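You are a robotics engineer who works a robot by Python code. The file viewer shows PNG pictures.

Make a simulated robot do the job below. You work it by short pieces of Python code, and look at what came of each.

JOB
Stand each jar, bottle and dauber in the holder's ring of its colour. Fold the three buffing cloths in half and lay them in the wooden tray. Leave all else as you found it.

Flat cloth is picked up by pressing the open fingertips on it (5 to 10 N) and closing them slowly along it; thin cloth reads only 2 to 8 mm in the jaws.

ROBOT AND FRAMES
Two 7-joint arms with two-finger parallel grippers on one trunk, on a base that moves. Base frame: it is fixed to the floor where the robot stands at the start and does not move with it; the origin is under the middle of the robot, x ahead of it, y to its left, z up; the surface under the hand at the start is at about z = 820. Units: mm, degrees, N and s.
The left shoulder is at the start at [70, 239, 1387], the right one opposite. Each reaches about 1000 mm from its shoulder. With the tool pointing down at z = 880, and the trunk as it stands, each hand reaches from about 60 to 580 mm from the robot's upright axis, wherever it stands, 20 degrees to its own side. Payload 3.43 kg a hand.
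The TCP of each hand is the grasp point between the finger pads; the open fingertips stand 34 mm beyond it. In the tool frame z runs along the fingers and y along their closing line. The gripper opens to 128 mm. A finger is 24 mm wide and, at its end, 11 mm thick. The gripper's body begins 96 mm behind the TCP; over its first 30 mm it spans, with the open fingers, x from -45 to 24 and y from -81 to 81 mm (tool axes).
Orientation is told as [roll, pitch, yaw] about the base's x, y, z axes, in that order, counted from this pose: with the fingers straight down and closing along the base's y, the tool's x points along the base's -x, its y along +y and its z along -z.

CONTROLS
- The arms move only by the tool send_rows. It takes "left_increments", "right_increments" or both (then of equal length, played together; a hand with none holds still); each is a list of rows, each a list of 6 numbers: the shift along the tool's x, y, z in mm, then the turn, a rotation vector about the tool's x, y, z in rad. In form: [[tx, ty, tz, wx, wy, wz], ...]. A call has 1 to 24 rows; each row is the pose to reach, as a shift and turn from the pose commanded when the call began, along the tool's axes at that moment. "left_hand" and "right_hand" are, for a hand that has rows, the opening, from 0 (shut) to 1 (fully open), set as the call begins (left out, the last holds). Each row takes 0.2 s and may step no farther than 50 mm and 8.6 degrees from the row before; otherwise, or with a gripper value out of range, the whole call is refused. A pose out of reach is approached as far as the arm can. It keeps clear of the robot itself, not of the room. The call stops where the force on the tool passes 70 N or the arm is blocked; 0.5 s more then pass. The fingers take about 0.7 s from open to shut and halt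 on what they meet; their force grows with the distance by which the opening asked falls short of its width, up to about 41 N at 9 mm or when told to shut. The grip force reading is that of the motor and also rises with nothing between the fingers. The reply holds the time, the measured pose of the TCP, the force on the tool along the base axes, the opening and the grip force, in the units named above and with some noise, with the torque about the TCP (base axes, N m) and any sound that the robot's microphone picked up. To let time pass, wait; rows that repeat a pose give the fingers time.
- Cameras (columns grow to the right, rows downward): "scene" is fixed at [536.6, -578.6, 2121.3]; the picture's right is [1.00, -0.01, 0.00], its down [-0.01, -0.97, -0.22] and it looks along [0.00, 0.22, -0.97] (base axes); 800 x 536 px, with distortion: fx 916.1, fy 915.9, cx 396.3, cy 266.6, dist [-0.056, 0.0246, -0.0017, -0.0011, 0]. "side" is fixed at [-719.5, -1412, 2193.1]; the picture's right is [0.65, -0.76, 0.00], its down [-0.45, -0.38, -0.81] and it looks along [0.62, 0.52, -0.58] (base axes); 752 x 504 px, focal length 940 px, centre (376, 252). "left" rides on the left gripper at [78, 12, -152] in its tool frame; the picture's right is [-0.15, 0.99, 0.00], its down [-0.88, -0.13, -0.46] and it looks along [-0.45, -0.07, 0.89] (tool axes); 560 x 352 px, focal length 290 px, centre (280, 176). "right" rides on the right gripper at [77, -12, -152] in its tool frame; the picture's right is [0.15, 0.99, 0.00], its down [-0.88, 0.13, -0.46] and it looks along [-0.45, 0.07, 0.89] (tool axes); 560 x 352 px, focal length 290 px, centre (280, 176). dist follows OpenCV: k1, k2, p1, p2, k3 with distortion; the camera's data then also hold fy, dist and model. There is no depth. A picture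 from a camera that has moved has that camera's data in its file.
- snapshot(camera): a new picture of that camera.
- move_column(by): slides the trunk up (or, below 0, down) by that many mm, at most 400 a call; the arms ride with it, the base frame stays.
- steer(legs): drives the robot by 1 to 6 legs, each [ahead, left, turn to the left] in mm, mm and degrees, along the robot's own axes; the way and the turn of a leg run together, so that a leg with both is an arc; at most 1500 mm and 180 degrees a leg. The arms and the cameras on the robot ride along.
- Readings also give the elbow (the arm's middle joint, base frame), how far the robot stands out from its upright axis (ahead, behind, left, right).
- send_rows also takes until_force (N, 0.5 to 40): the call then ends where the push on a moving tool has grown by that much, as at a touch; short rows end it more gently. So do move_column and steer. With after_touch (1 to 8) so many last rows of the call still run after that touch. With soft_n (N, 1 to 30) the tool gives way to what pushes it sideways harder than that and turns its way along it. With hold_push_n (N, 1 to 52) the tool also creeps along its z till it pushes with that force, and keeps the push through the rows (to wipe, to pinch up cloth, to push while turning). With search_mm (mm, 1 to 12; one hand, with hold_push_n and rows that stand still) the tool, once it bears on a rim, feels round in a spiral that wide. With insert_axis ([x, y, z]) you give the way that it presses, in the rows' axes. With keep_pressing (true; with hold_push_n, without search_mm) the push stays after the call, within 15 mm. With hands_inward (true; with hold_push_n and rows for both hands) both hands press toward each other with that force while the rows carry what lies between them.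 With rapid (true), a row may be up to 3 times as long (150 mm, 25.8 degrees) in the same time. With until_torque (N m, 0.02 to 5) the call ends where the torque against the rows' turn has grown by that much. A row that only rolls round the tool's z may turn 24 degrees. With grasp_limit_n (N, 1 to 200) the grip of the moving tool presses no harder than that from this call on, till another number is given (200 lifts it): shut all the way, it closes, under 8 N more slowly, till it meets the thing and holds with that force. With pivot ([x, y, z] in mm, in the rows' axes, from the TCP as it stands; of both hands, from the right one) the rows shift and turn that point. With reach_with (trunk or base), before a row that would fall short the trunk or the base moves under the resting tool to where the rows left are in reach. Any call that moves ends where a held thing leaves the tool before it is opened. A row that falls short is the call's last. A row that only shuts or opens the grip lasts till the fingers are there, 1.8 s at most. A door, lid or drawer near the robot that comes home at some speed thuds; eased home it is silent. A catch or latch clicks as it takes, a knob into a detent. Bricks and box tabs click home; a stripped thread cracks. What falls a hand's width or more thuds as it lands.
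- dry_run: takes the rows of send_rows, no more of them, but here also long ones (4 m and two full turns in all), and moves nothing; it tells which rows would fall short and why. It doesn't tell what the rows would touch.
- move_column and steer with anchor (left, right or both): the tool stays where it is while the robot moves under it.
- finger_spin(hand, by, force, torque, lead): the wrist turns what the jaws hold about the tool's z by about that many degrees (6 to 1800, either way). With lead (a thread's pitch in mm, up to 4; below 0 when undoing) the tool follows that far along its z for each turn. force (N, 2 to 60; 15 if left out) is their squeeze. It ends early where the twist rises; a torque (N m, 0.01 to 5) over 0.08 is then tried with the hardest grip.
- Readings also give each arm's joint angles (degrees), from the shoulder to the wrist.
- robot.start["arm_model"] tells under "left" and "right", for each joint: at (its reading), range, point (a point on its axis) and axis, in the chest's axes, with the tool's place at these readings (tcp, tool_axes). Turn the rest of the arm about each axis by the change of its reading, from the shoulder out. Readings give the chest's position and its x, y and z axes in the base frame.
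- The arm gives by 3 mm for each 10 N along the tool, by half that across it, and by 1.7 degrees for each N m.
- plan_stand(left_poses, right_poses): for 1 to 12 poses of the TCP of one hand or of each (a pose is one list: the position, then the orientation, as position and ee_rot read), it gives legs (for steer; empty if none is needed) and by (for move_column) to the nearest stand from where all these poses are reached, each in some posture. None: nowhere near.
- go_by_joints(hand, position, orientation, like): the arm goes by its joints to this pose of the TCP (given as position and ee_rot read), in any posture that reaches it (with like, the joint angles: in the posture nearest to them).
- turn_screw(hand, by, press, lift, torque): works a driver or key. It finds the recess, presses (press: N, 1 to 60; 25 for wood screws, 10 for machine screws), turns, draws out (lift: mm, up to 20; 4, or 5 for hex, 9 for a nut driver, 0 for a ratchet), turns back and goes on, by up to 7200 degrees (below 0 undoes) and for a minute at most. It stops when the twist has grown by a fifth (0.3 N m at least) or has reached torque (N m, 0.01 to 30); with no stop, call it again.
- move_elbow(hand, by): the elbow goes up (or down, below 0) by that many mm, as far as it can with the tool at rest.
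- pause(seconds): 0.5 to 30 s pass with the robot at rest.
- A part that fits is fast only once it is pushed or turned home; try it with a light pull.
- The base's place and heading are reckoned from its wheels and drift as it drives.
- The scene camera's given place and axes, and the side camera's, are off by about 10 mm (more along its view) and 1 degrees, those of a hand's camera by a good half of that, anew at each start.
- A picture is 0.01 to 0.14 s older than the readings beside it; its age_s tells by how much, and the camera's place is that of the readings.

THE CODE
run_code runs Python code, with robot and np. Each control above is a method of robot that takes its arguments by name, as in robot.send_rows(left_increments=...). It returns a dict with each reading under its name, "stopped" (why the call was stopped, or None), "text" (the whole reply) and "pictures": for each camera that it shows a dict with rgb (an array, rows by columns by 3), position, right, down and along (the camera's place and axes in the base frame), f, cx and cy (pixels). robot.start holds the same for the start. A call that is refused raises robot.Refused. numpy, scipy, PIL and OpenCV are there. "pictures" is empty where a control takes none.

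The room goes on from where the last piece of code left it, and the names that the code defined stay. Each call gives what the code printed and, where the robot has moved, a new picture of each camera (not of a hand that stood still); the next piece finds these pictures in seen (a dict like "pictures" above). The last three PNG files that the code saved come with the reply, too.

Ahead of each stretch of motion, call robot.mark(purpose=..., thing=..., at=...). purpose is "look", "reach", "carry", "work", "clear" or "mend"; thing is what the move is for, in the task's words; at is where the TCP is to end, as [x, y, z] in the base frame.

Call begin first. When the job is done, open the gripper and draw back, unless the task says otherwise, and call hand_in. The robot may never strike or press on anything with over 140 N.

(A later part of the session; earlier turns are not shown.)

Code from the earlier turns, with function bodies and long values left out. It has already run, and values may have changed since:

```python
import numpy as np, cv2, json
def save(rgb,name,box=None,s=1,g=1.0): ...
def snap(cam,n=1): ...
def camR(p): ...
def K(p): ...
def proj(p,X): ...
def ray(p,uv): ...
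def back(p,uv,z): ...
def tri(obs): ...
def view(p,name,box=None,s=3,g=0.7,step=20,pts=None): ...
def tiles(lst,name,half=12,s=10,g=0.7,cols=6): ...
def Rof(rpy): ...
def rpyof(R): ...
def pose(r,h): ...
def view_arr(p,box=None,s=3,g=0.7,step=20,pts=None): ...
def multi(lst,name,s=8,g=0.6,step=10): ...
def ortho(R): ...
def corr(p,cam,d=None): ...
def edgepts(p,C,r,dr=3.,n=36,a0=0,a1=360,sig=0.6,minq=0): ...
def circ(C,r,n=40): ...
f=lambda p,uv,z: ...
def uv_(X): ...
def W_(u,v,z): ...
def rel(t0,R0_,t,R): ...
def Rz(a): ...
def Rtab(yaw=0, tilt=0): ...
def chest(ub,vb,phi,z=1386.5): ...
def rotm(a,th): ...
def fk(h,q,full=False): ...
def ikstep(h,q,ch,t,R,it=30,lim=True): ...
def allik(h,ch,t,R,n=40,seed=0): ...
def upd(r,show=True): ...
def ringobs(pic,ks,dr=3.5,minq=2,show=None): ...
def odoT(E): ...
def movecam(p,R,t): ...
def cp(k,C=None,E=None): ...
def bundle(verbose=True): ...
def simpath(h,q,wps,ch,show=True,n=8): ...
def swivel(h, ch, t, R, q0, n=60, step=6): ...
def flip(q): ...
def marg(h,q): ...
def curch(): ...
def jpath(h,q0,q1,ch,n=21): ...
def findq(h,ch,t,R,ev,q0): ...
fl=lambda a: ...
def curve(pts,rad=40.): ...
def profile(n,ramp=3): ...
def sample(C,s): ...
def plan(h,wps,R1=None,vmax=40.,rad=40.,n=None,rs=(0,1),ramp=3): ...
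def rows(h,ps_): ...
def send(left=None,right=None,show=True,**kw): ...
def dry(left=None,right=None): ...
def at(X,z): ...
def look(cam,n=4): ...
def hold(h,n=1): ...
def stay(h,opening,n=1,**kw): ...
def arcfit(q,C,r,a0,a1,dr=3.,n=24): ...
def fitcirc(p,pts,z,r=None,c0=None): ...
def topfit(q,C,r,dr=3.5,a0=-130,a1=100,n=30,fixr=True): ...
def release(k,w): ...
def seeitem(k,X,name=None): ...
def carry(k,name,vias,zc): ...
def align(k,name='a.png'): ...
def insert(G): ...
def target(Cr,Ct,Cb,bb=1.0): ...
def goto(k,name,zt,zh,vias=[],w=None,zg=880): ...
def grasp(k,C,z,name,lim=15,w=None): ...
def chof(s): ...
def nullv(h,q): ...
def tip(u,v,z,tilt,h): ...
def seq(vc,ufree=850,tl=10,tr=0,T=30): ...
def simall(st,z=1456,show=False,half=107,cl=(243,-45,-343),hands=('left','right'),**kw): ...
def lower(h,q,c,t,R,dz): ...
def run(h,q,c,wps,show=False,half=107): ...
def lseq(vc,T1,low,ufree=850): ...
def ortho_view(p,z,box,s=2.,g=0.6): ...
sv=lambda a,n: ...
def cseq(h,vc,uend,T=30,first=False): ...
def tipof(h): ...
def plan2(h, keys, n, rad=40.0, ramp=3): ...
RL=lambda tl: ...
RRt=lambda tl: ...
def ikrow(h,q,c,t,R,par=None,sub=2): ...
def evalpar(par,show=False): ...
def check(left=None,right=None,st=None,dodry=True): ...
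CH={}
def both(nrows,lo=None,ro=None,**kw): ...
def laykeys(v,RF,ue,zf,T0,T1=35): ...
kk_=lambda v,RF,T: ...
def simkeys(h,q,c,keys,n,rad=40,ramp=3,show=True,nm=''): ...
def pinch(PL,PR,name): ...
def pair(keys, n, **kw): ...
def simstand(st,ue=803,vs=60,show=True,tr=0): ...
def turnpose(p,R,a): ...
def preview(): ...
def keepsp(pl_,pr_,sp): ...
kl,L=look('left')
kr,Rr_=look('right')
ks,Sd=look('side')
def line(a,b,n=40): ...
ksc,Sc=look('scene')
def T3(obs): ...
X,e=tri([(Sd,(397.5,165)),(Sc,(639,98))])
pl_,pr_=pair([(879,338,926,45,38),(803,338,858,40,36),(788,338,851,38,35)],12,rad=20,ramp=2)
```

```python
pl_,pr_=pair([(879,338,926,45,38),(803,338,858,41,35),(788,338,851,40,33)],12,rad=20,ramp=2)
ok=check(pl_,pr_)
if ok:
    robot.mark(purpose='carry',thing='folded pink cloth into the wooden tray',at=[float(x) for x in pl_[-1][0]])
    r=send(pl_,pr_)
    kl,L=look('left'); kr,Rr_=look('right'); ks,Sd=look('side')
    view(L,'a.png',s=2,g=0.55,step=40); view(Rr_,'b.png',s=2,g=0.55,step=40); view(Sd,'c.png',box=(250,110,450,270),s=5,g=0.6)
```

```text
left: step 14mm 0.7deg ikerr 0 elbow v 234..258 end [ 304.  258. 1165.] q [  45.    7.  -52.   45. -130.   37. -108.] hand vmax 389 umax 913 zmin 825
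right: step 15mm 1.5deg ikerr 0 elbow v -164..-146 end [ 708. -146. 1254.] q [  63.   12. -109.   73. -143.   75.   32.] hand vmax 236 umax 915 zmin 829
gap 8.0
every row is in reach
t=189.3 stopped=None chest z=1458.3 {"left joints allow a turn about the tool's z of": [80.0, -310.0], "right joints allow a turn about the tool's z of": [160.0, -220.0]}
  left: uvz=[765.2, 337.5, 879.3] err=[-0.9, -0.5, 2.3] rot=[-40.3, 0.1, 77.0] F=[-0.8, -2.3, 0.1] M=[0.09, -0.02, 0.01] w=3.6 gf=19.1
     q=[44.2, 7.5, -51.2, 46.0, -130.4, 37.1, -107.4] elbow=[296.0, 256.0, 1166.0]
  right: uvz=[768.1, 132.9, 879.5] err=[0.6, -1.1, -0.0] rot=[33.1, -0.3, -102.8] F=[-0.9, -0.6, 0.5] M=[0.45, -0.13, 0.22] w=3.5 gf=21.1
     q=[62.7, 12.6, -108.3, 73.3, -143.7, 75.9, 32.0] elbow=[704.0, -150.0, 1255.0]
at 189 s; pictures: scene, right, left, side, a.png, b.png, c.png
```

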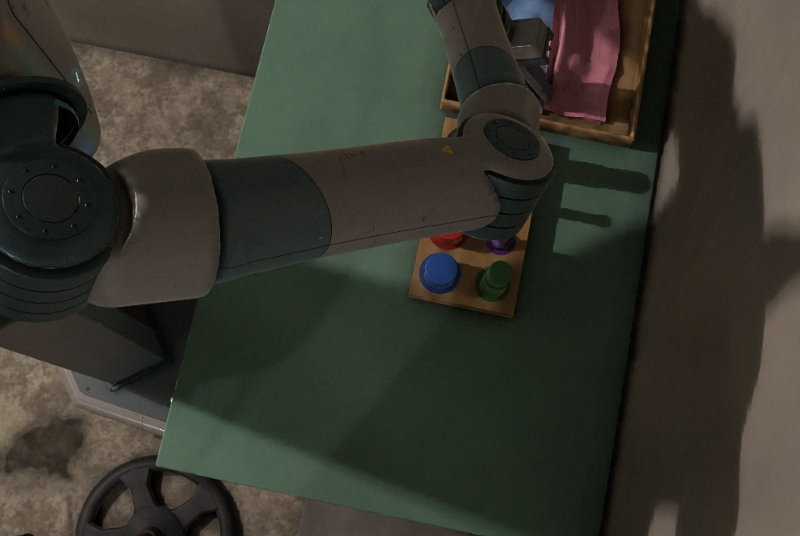

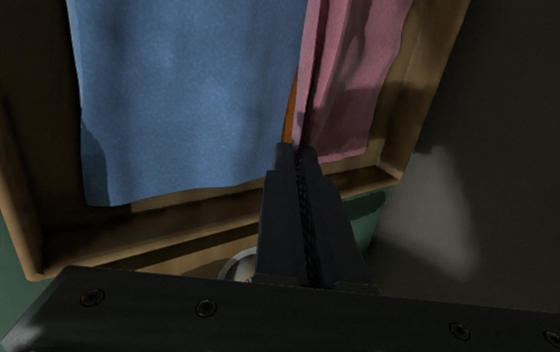

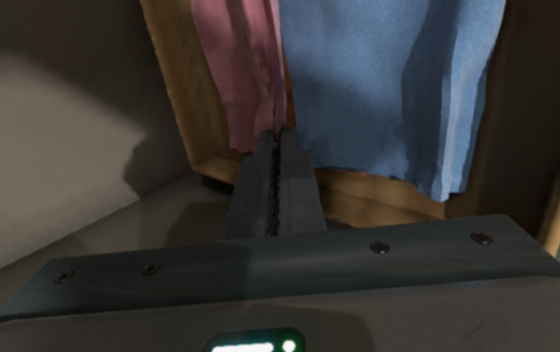

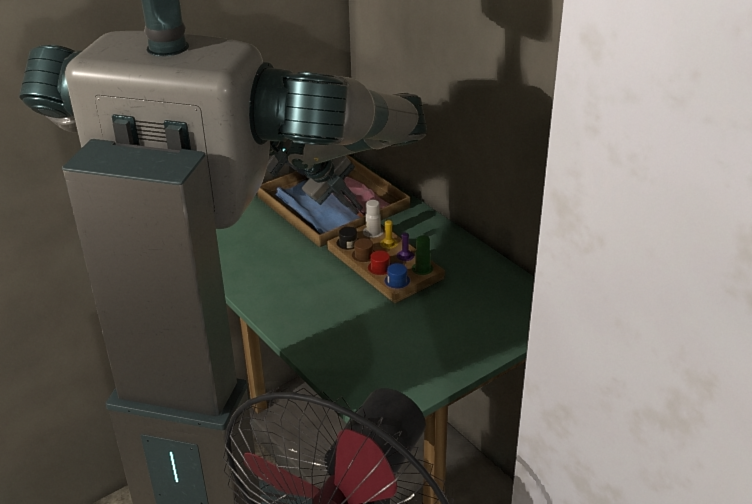

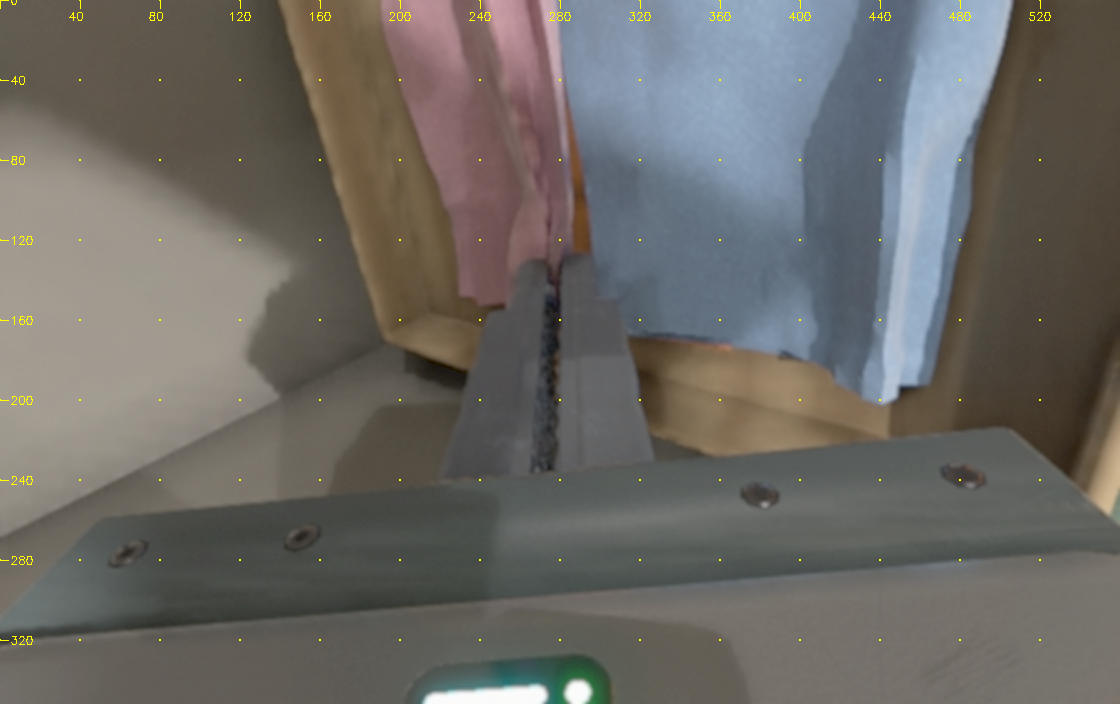

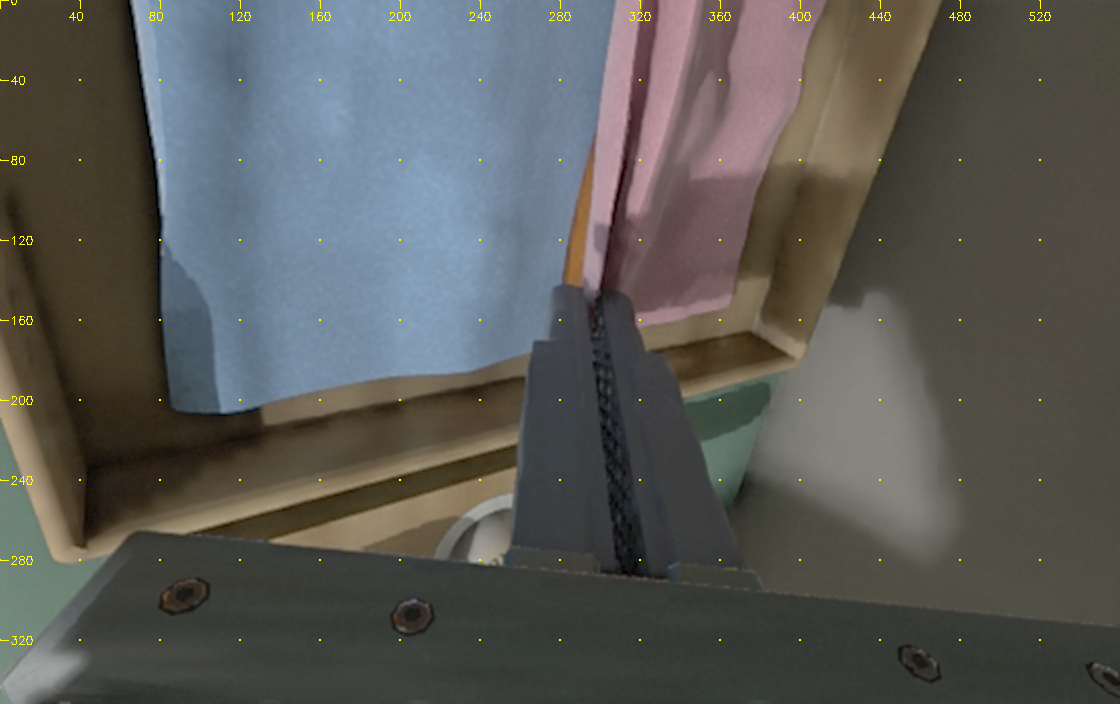

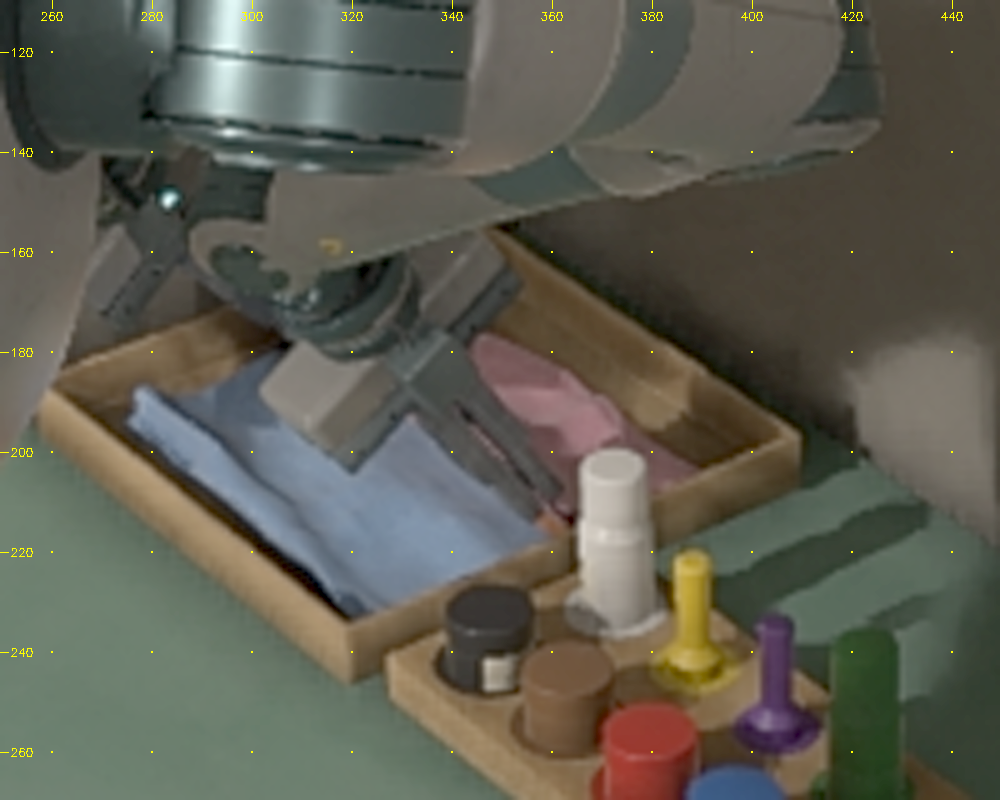

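```python
ksc,Sc=look('scene')
box=(740,940,80,400)
sv(np.concatenate([ortho_view(p,832,box,2.5,0.55) for p in (L,Rr_,Sc)],1),'a.png')
view(Sc,'b.png',box=(520,0,670,150),s=6,g=0.6,step=20)
```

```text
at 189 s; pictures: a.png, b.png
```

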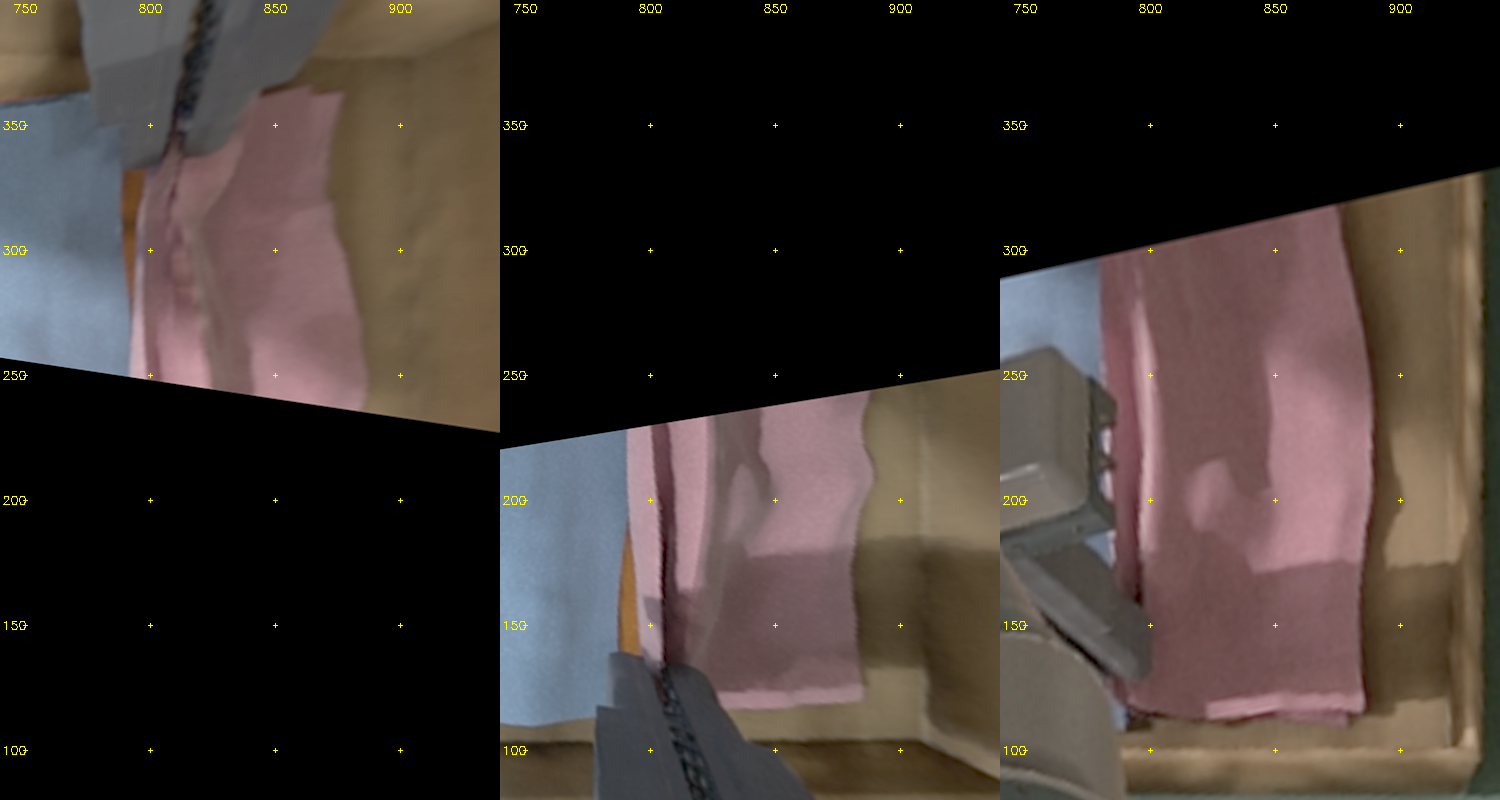

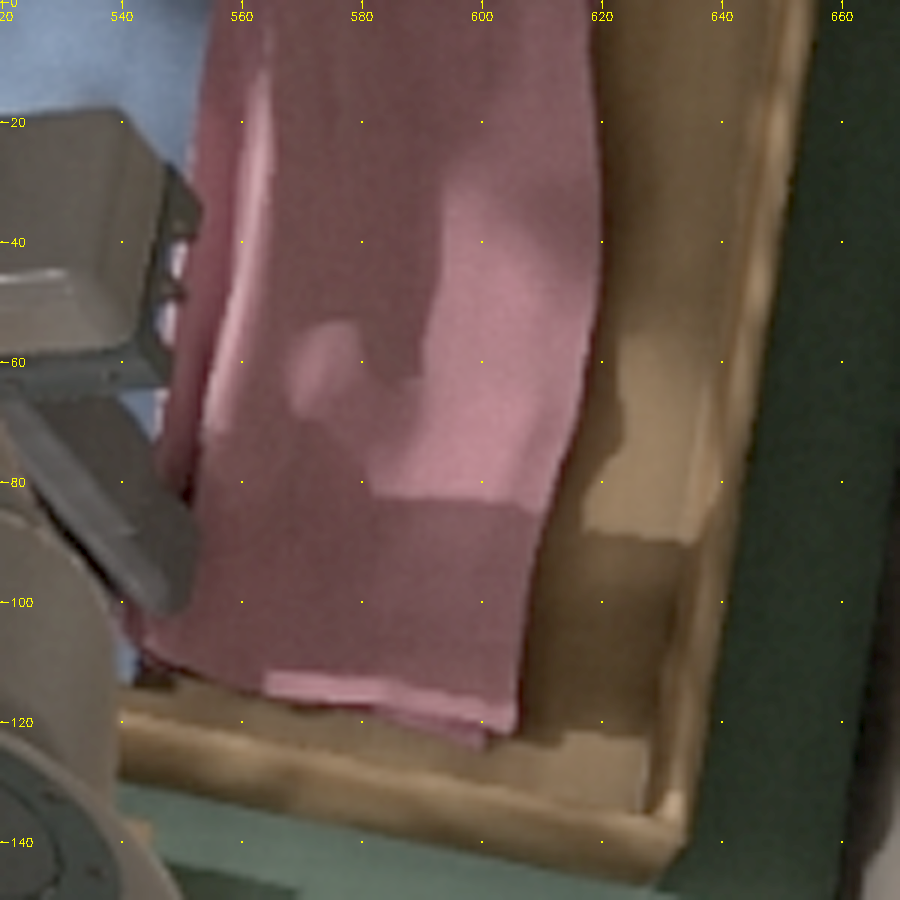

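```python
pl_,pr_=pair([(766,337,878,37,31),(700,312,950,28,22)],8,rad=15,ramp=2)
ok=check(pl_,pr_)
if ok and CH['left']['ev']<332:
    robot.mark(purpose='clear',thing='folded pink cloth in the wooden tray',at=[float(x) for x in pl_[-1][0]])
    both(1,18/128)
    pl_,pr_=pair([(766,337,878,37,31),(700,312,950,28,22)],8,rad=15,ramp=2)
    r=send(pl_,pr_)
    kl,L=look('left'); kr,Rr_=look('right'); ks,Sd=look('side'); ksc,Sc=look('scene')
    box=(630,940,80,400)
    sv(np.concatenate([ortho_view(p,832,box,2,0.55) for p in (L,Rr_,Sc)],1),'a.png'); view(Sd,'c.png',box=(250,110,450,270),s=5,g=0.6)
```

```text
left: step 21mm 2.0deg ikerr 0 elbow v 262..317 end [ 235.  317. 1172.] q [  44.   19.  -53.   81. -138.   69.  -85.] hand vmax 385 umax 814 zmin 833
right: step 22mm 2.0deg ikerr 0 elbow v -178..-149 end [ 747. -178. 1300.] q [  69.   19. -102.   98. -132.   87.   36.] hand vmax 233 umax 816 zmin 834
gap 10.0
every row is in reach
t=194.5 stopped=None
  left: uvz=[765.3, 337.6, 879.6] rot=[-40.2, 0.1, 77.0] F=[-0.8, -1.0, -0.2] M=[0.19, -0.14, 0.1] w=17.6 gf=0.0 elbow=[296.0, 256.0, 1166.0]
  right: uvz=[768.2, 132.3, 879.2] rot=[33.0, -0.3, -102.8] F=[-1.5, -2.3, 0.7] M=[0.41, -0.15, 0.21] w=18.5 gf=0.0 elbow=[705.0, -151.0, 1255.0]
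t=197.1 stopped=None chest z=1458.6 {"left joints allow a turn about the tool's z of": [140.0, -280.0], "right joints allow a turn about the tool's z of": [170.0, -230.0]}
  left: uvz=[684.1, 310.8, 980.5] err=[0.1, -1.2, 0.5] rot=[-27.9, 0.0, 77.4] F=[-0.2, -0.6, 0.0] M=[0.14, -0.04, 0.03] w=17.6 gf=0.1
     q=[43.7, 19.2, -52.7, 81.3, -138.6, 69.2, -84.3] elbow=[232.0, 314.0, 1174.0]
  right: uvz=[684.2, 108.4, 981.4] err=[-1.0, 0.4, -0.1] rot=[22.3, -0.1, -102.9] F=[-0.5, -1.3, 0.6] M=[0.26, -0.05, 0.04] w=18.5 gf=0.1
     q=[69.2, 19.1, -102.7, 98.2, -131.7, 87.5, 36.7] elbow=[744.0, -178.0, 1305.0]
at 197 s; pictures: scene, right, left, side, a.png, c.png
```

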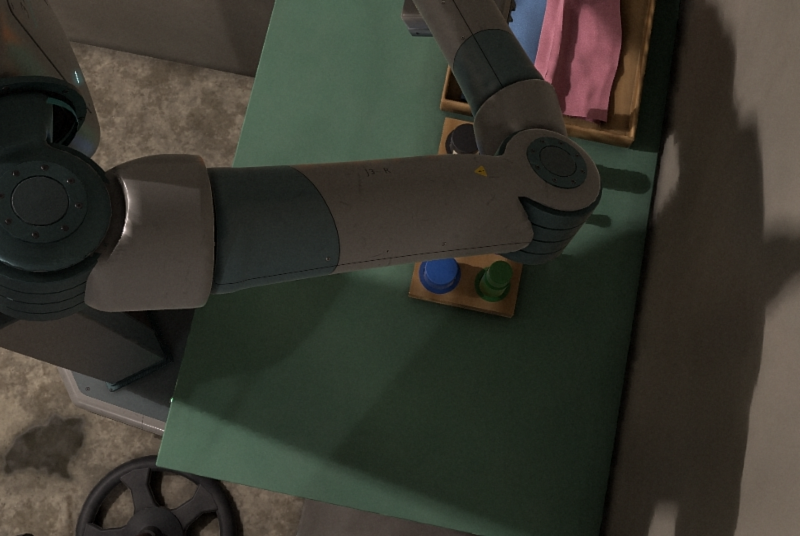

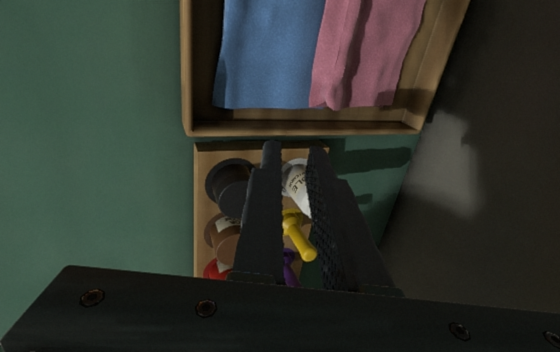

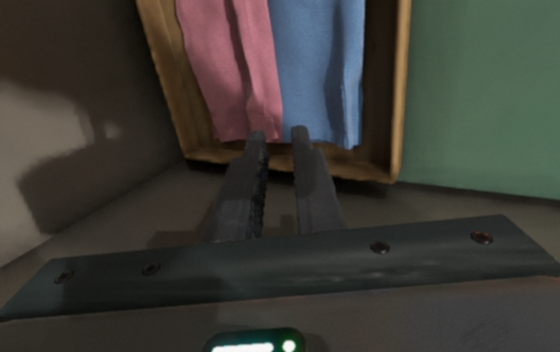

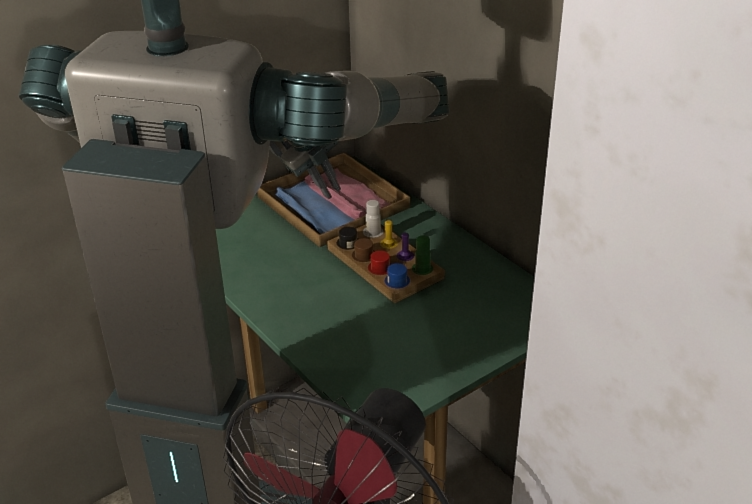

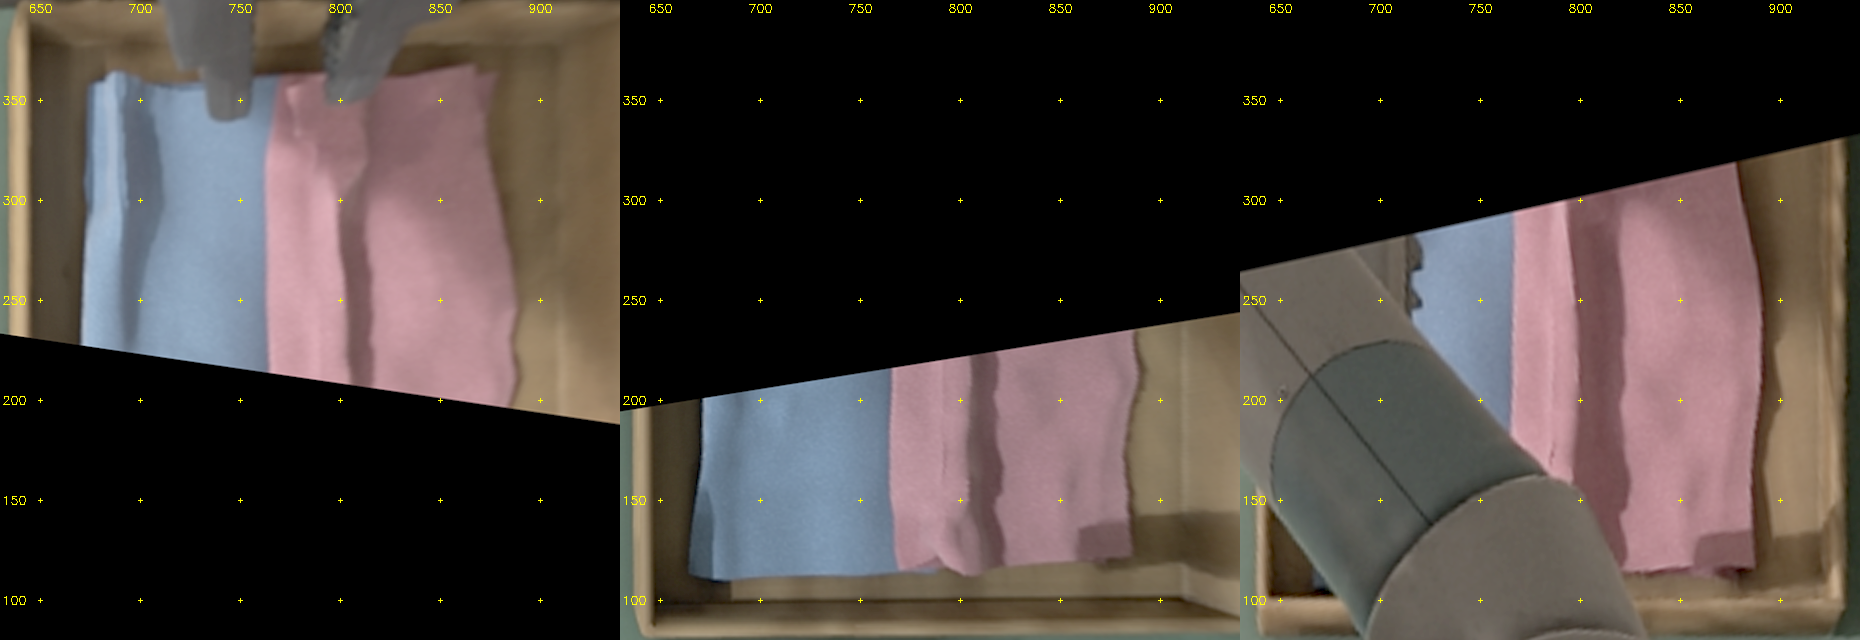

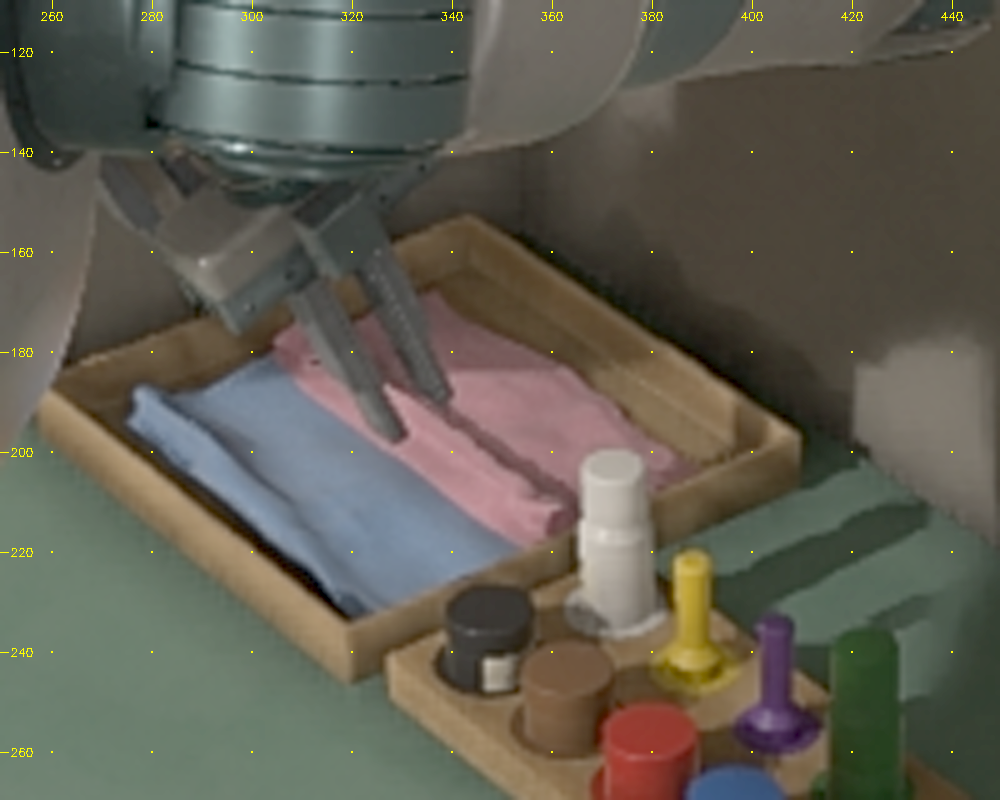

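```python
for keys in ([(590,235,1010,18,6)],[(600,200,1000,18,6)],[(590,170,1000,18,5)],[(620,250,1000,22,10)]):
    print(keys); a_,b_=pair(keys,8,rad=15,ramp=2); check(a_,b_)
```

```text
[(590, 235, 1010, 18, 6)]
left: step 23mm 1.6deg ikerr 0 elbow v 317..335 end [ 198.  335. 1172.] q [  42.   25.  -54.  108. -136.   93.  -69.] hand vmax 354 umax 730 zmin 935
right: step 23mm 2.6deg ikerr 0 elbow v -232..-178 end [ 770. -232. 1314.] q [  69.   27.  -96.  120. -118.   90.   44.] hand vmax 205 umax 729 zmin 938
gap 4.0
every row is in reach
[(600, 200, 1000, 18, 6)]
left: step 25mm 1.6deg ikerr 0 elbow v 315..319 end [ 214.  315. 1159.] q [  41.   21.  -56.  108. -140.   94.  -66.] hand vmax 352 umax 731 zmin 934
right: step 25mm 2.6deg ikerr 0 elbow v -267..-180 end [ 778. -267. 1313.] q [  68.   32.  -97.  124. -120.   89.   44.] hand vmax 203 umax 730 zmin 938
gap 4.0
every row is in reach
[(590, 170, 1000, 18, 5)]
left: step 30mm 1.6deg ikerr 0 elbow v 305..317 end [ 215.  306. 1152.] q [  40.   20.  -58.  111. -141.   96.  -63.] hand vmax 351 umax 730 zmin 934
right: step 29mm 2.8deg ikerr 0 elbow v -291..-181 end [ 780. -291. 1312.] q [  68.   35.  -98.  128. -121.   89.   45.] hand vmax 202 umax 729 zmin 938
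gap 4.0
every row is in reach
[(620, 250, 1000, 22, 10)]
left: step 18mm 1.0deg ikerr 0 elbow v 317..331 end [ 201.  331. 1169.] q [  42.   24.  -54.  103. -138.   87.  -72.] hand vmax 355 umax 732 zmin 934
right: step 18mm 2.0deg ikerr 0 elbow v -224..-178 end [ 769. -224. 1316.] q [  70.   26.  -97.  116. -121.   90.   42.] hand vmax 206 umax 730 zmin 938
gap 4.0
every row is in reach
at 197 s; pictures: scene, side
```

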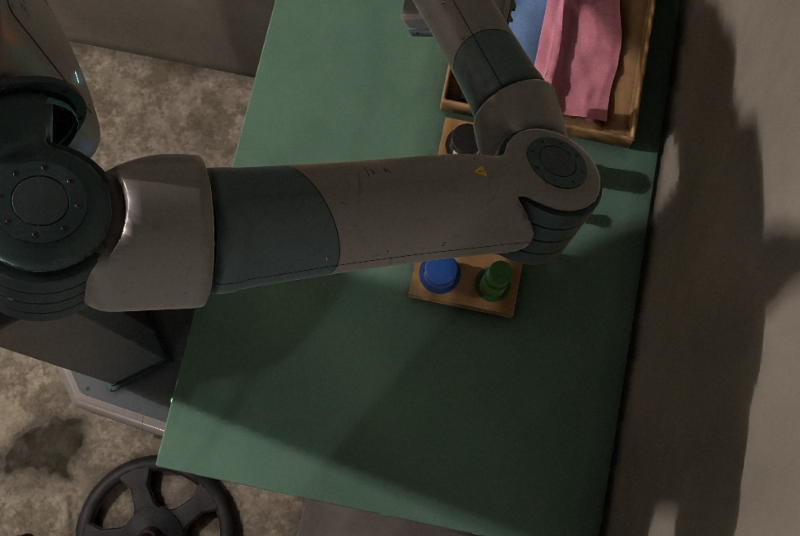

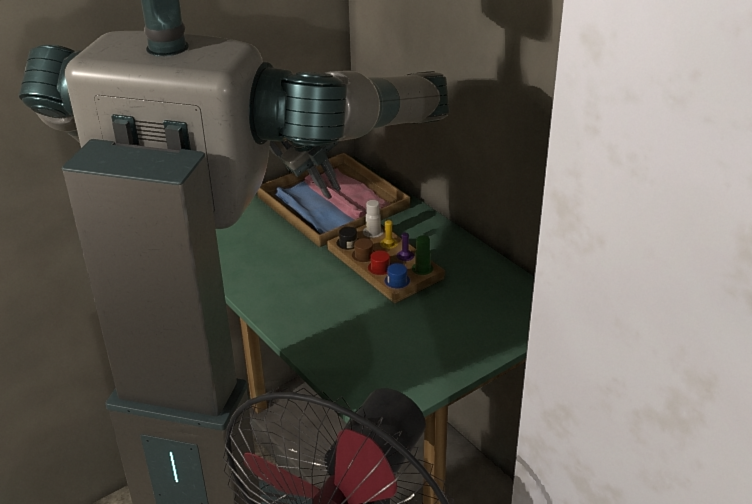

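```python
pl_=plan2('left',[(W_(590,180,1005),RL(18))],8,rad=15,ramp=2); pr_=plan2('right',[(W_(575,-70,1010),RRt(4))],8,rad=15,ramp=2)
ok=check(pl_,pr_)
if ok and CH['left']['ev']<328:
    robot.mark(purpose='clear',thing='hands away from the tray and the holder',at=[float(x) for x in pl_[-1][0]])
    r=send(pl_,pr_,left_hand=1.0,right_hand=1.0)
    kl,L=look('left'); kr,Rr_=look('right'); ks,Sd=look('side'); ksc,Sc=look('scene')
    box=(630,940,-220,400)
    sv(np.concatenate([ortho_view(p,832,box,1.5,0.55) for p in (L,Rr_,Sc)],1),'a.png'); view(Sd,'c.png',box=(250,140,460,310),s=5,g=0.6,step=0)
```

```text
left: step 29mm 1.6deg ikerr 0 elbow v 311..318 end [ 214.  312. 1156.] q [  41.   21.  -57.  111. -140.   96.  -64.] hand vmax 351 umax 730 zmin 935
right: step 35mm 3.0deg ikerr 0 elbow v -318..-182 end [ 784. -318. 1315.] q [  67.   39.  -99.  135. -122.   90.   47.] hand vmax 200 umax 728 zmin 938
gap 9.0
every row is in reach
t=200.0 stopped=None chest z=1458.7 {"left joints allow a turn about the tool's z of": [170.0, -260.0], "right joints allow a turn about the tool's z of": [140.0, -240.0]}
  left: uvz=[580.6, 180.2, 1036.5] err=[1.1, 0.2, -0.8] rot=[-18.0, 0.0, 77.2] F=[0.3, -0.5, -0.1] M=[0.1, 0.04, 0.0] w=127.8 gf=0.1
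     q=[40.3, 20.7, -56.8, 110.8, -140.8, 95.8, -63.7] elbow=[211.0, 309.0, 1157.0]
  right: uvz=[572.4, -69.7, 1042.6] err=[-0.2, 0.3, -1.3] rot=[3.8, 0.3, -103.1] F=[0.2, 0.3, 0.4] M=[-0.05, 0.05, -0.01] w=128.0 gf=0.0
     q=[66.8, 38.8, -98.8, 134.8, -122.3, 89.4, 47.7] elbow=[780.0, -322.0, 1315.0]
at 200 s; pictures: scene, right, left, side, a.png, c.png
```

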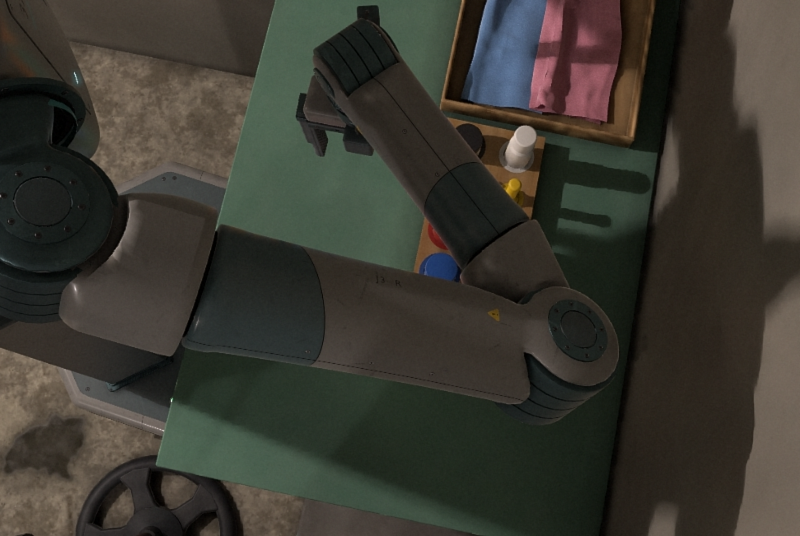

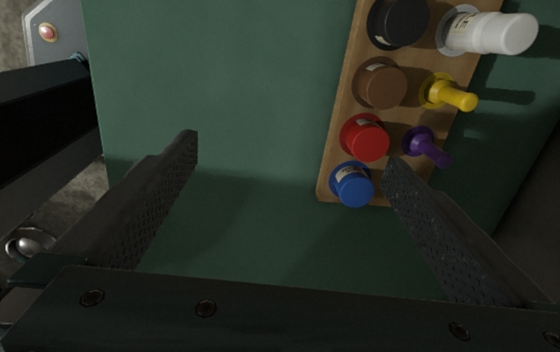

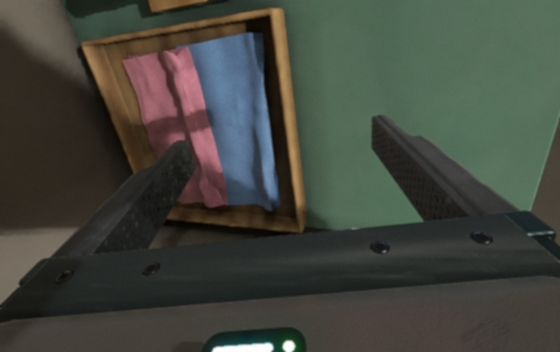

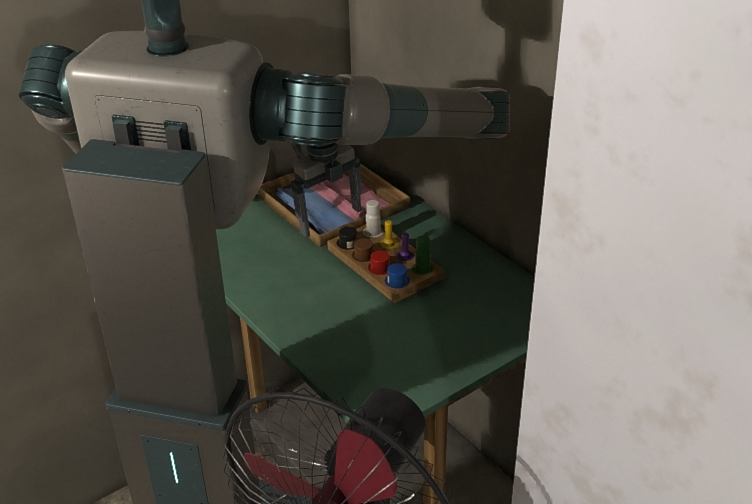

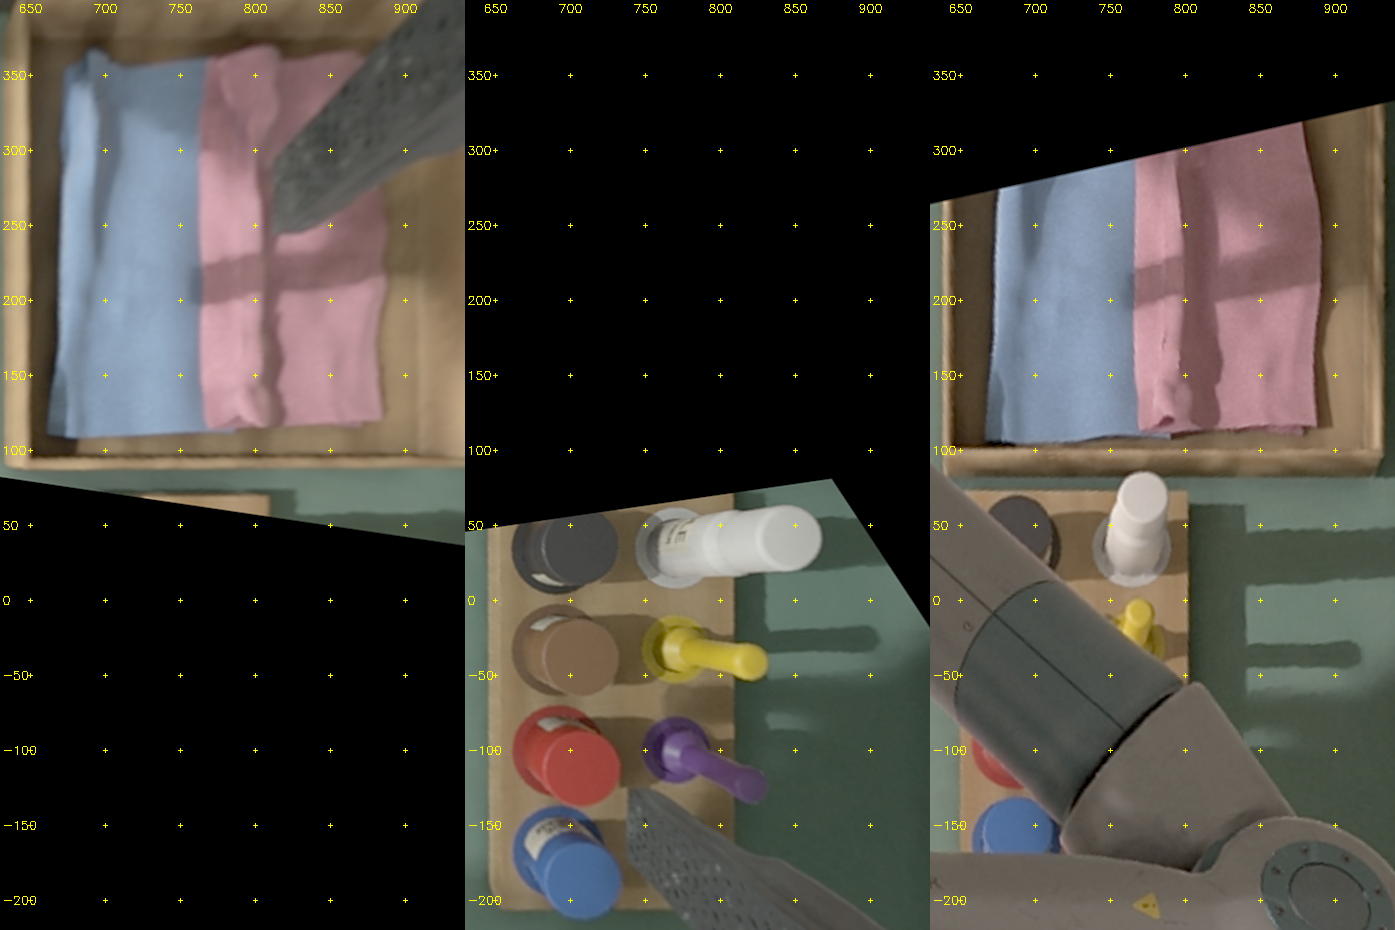

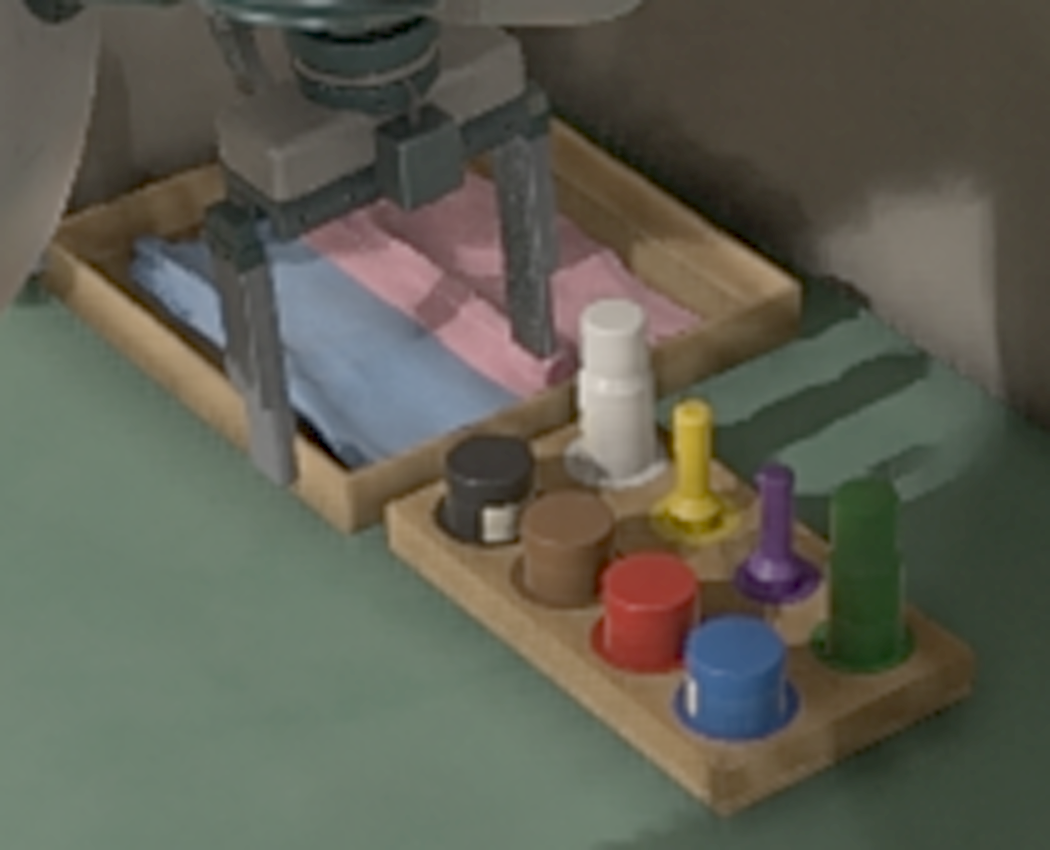

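Request:
hand_in()

```text
Handed in.
```

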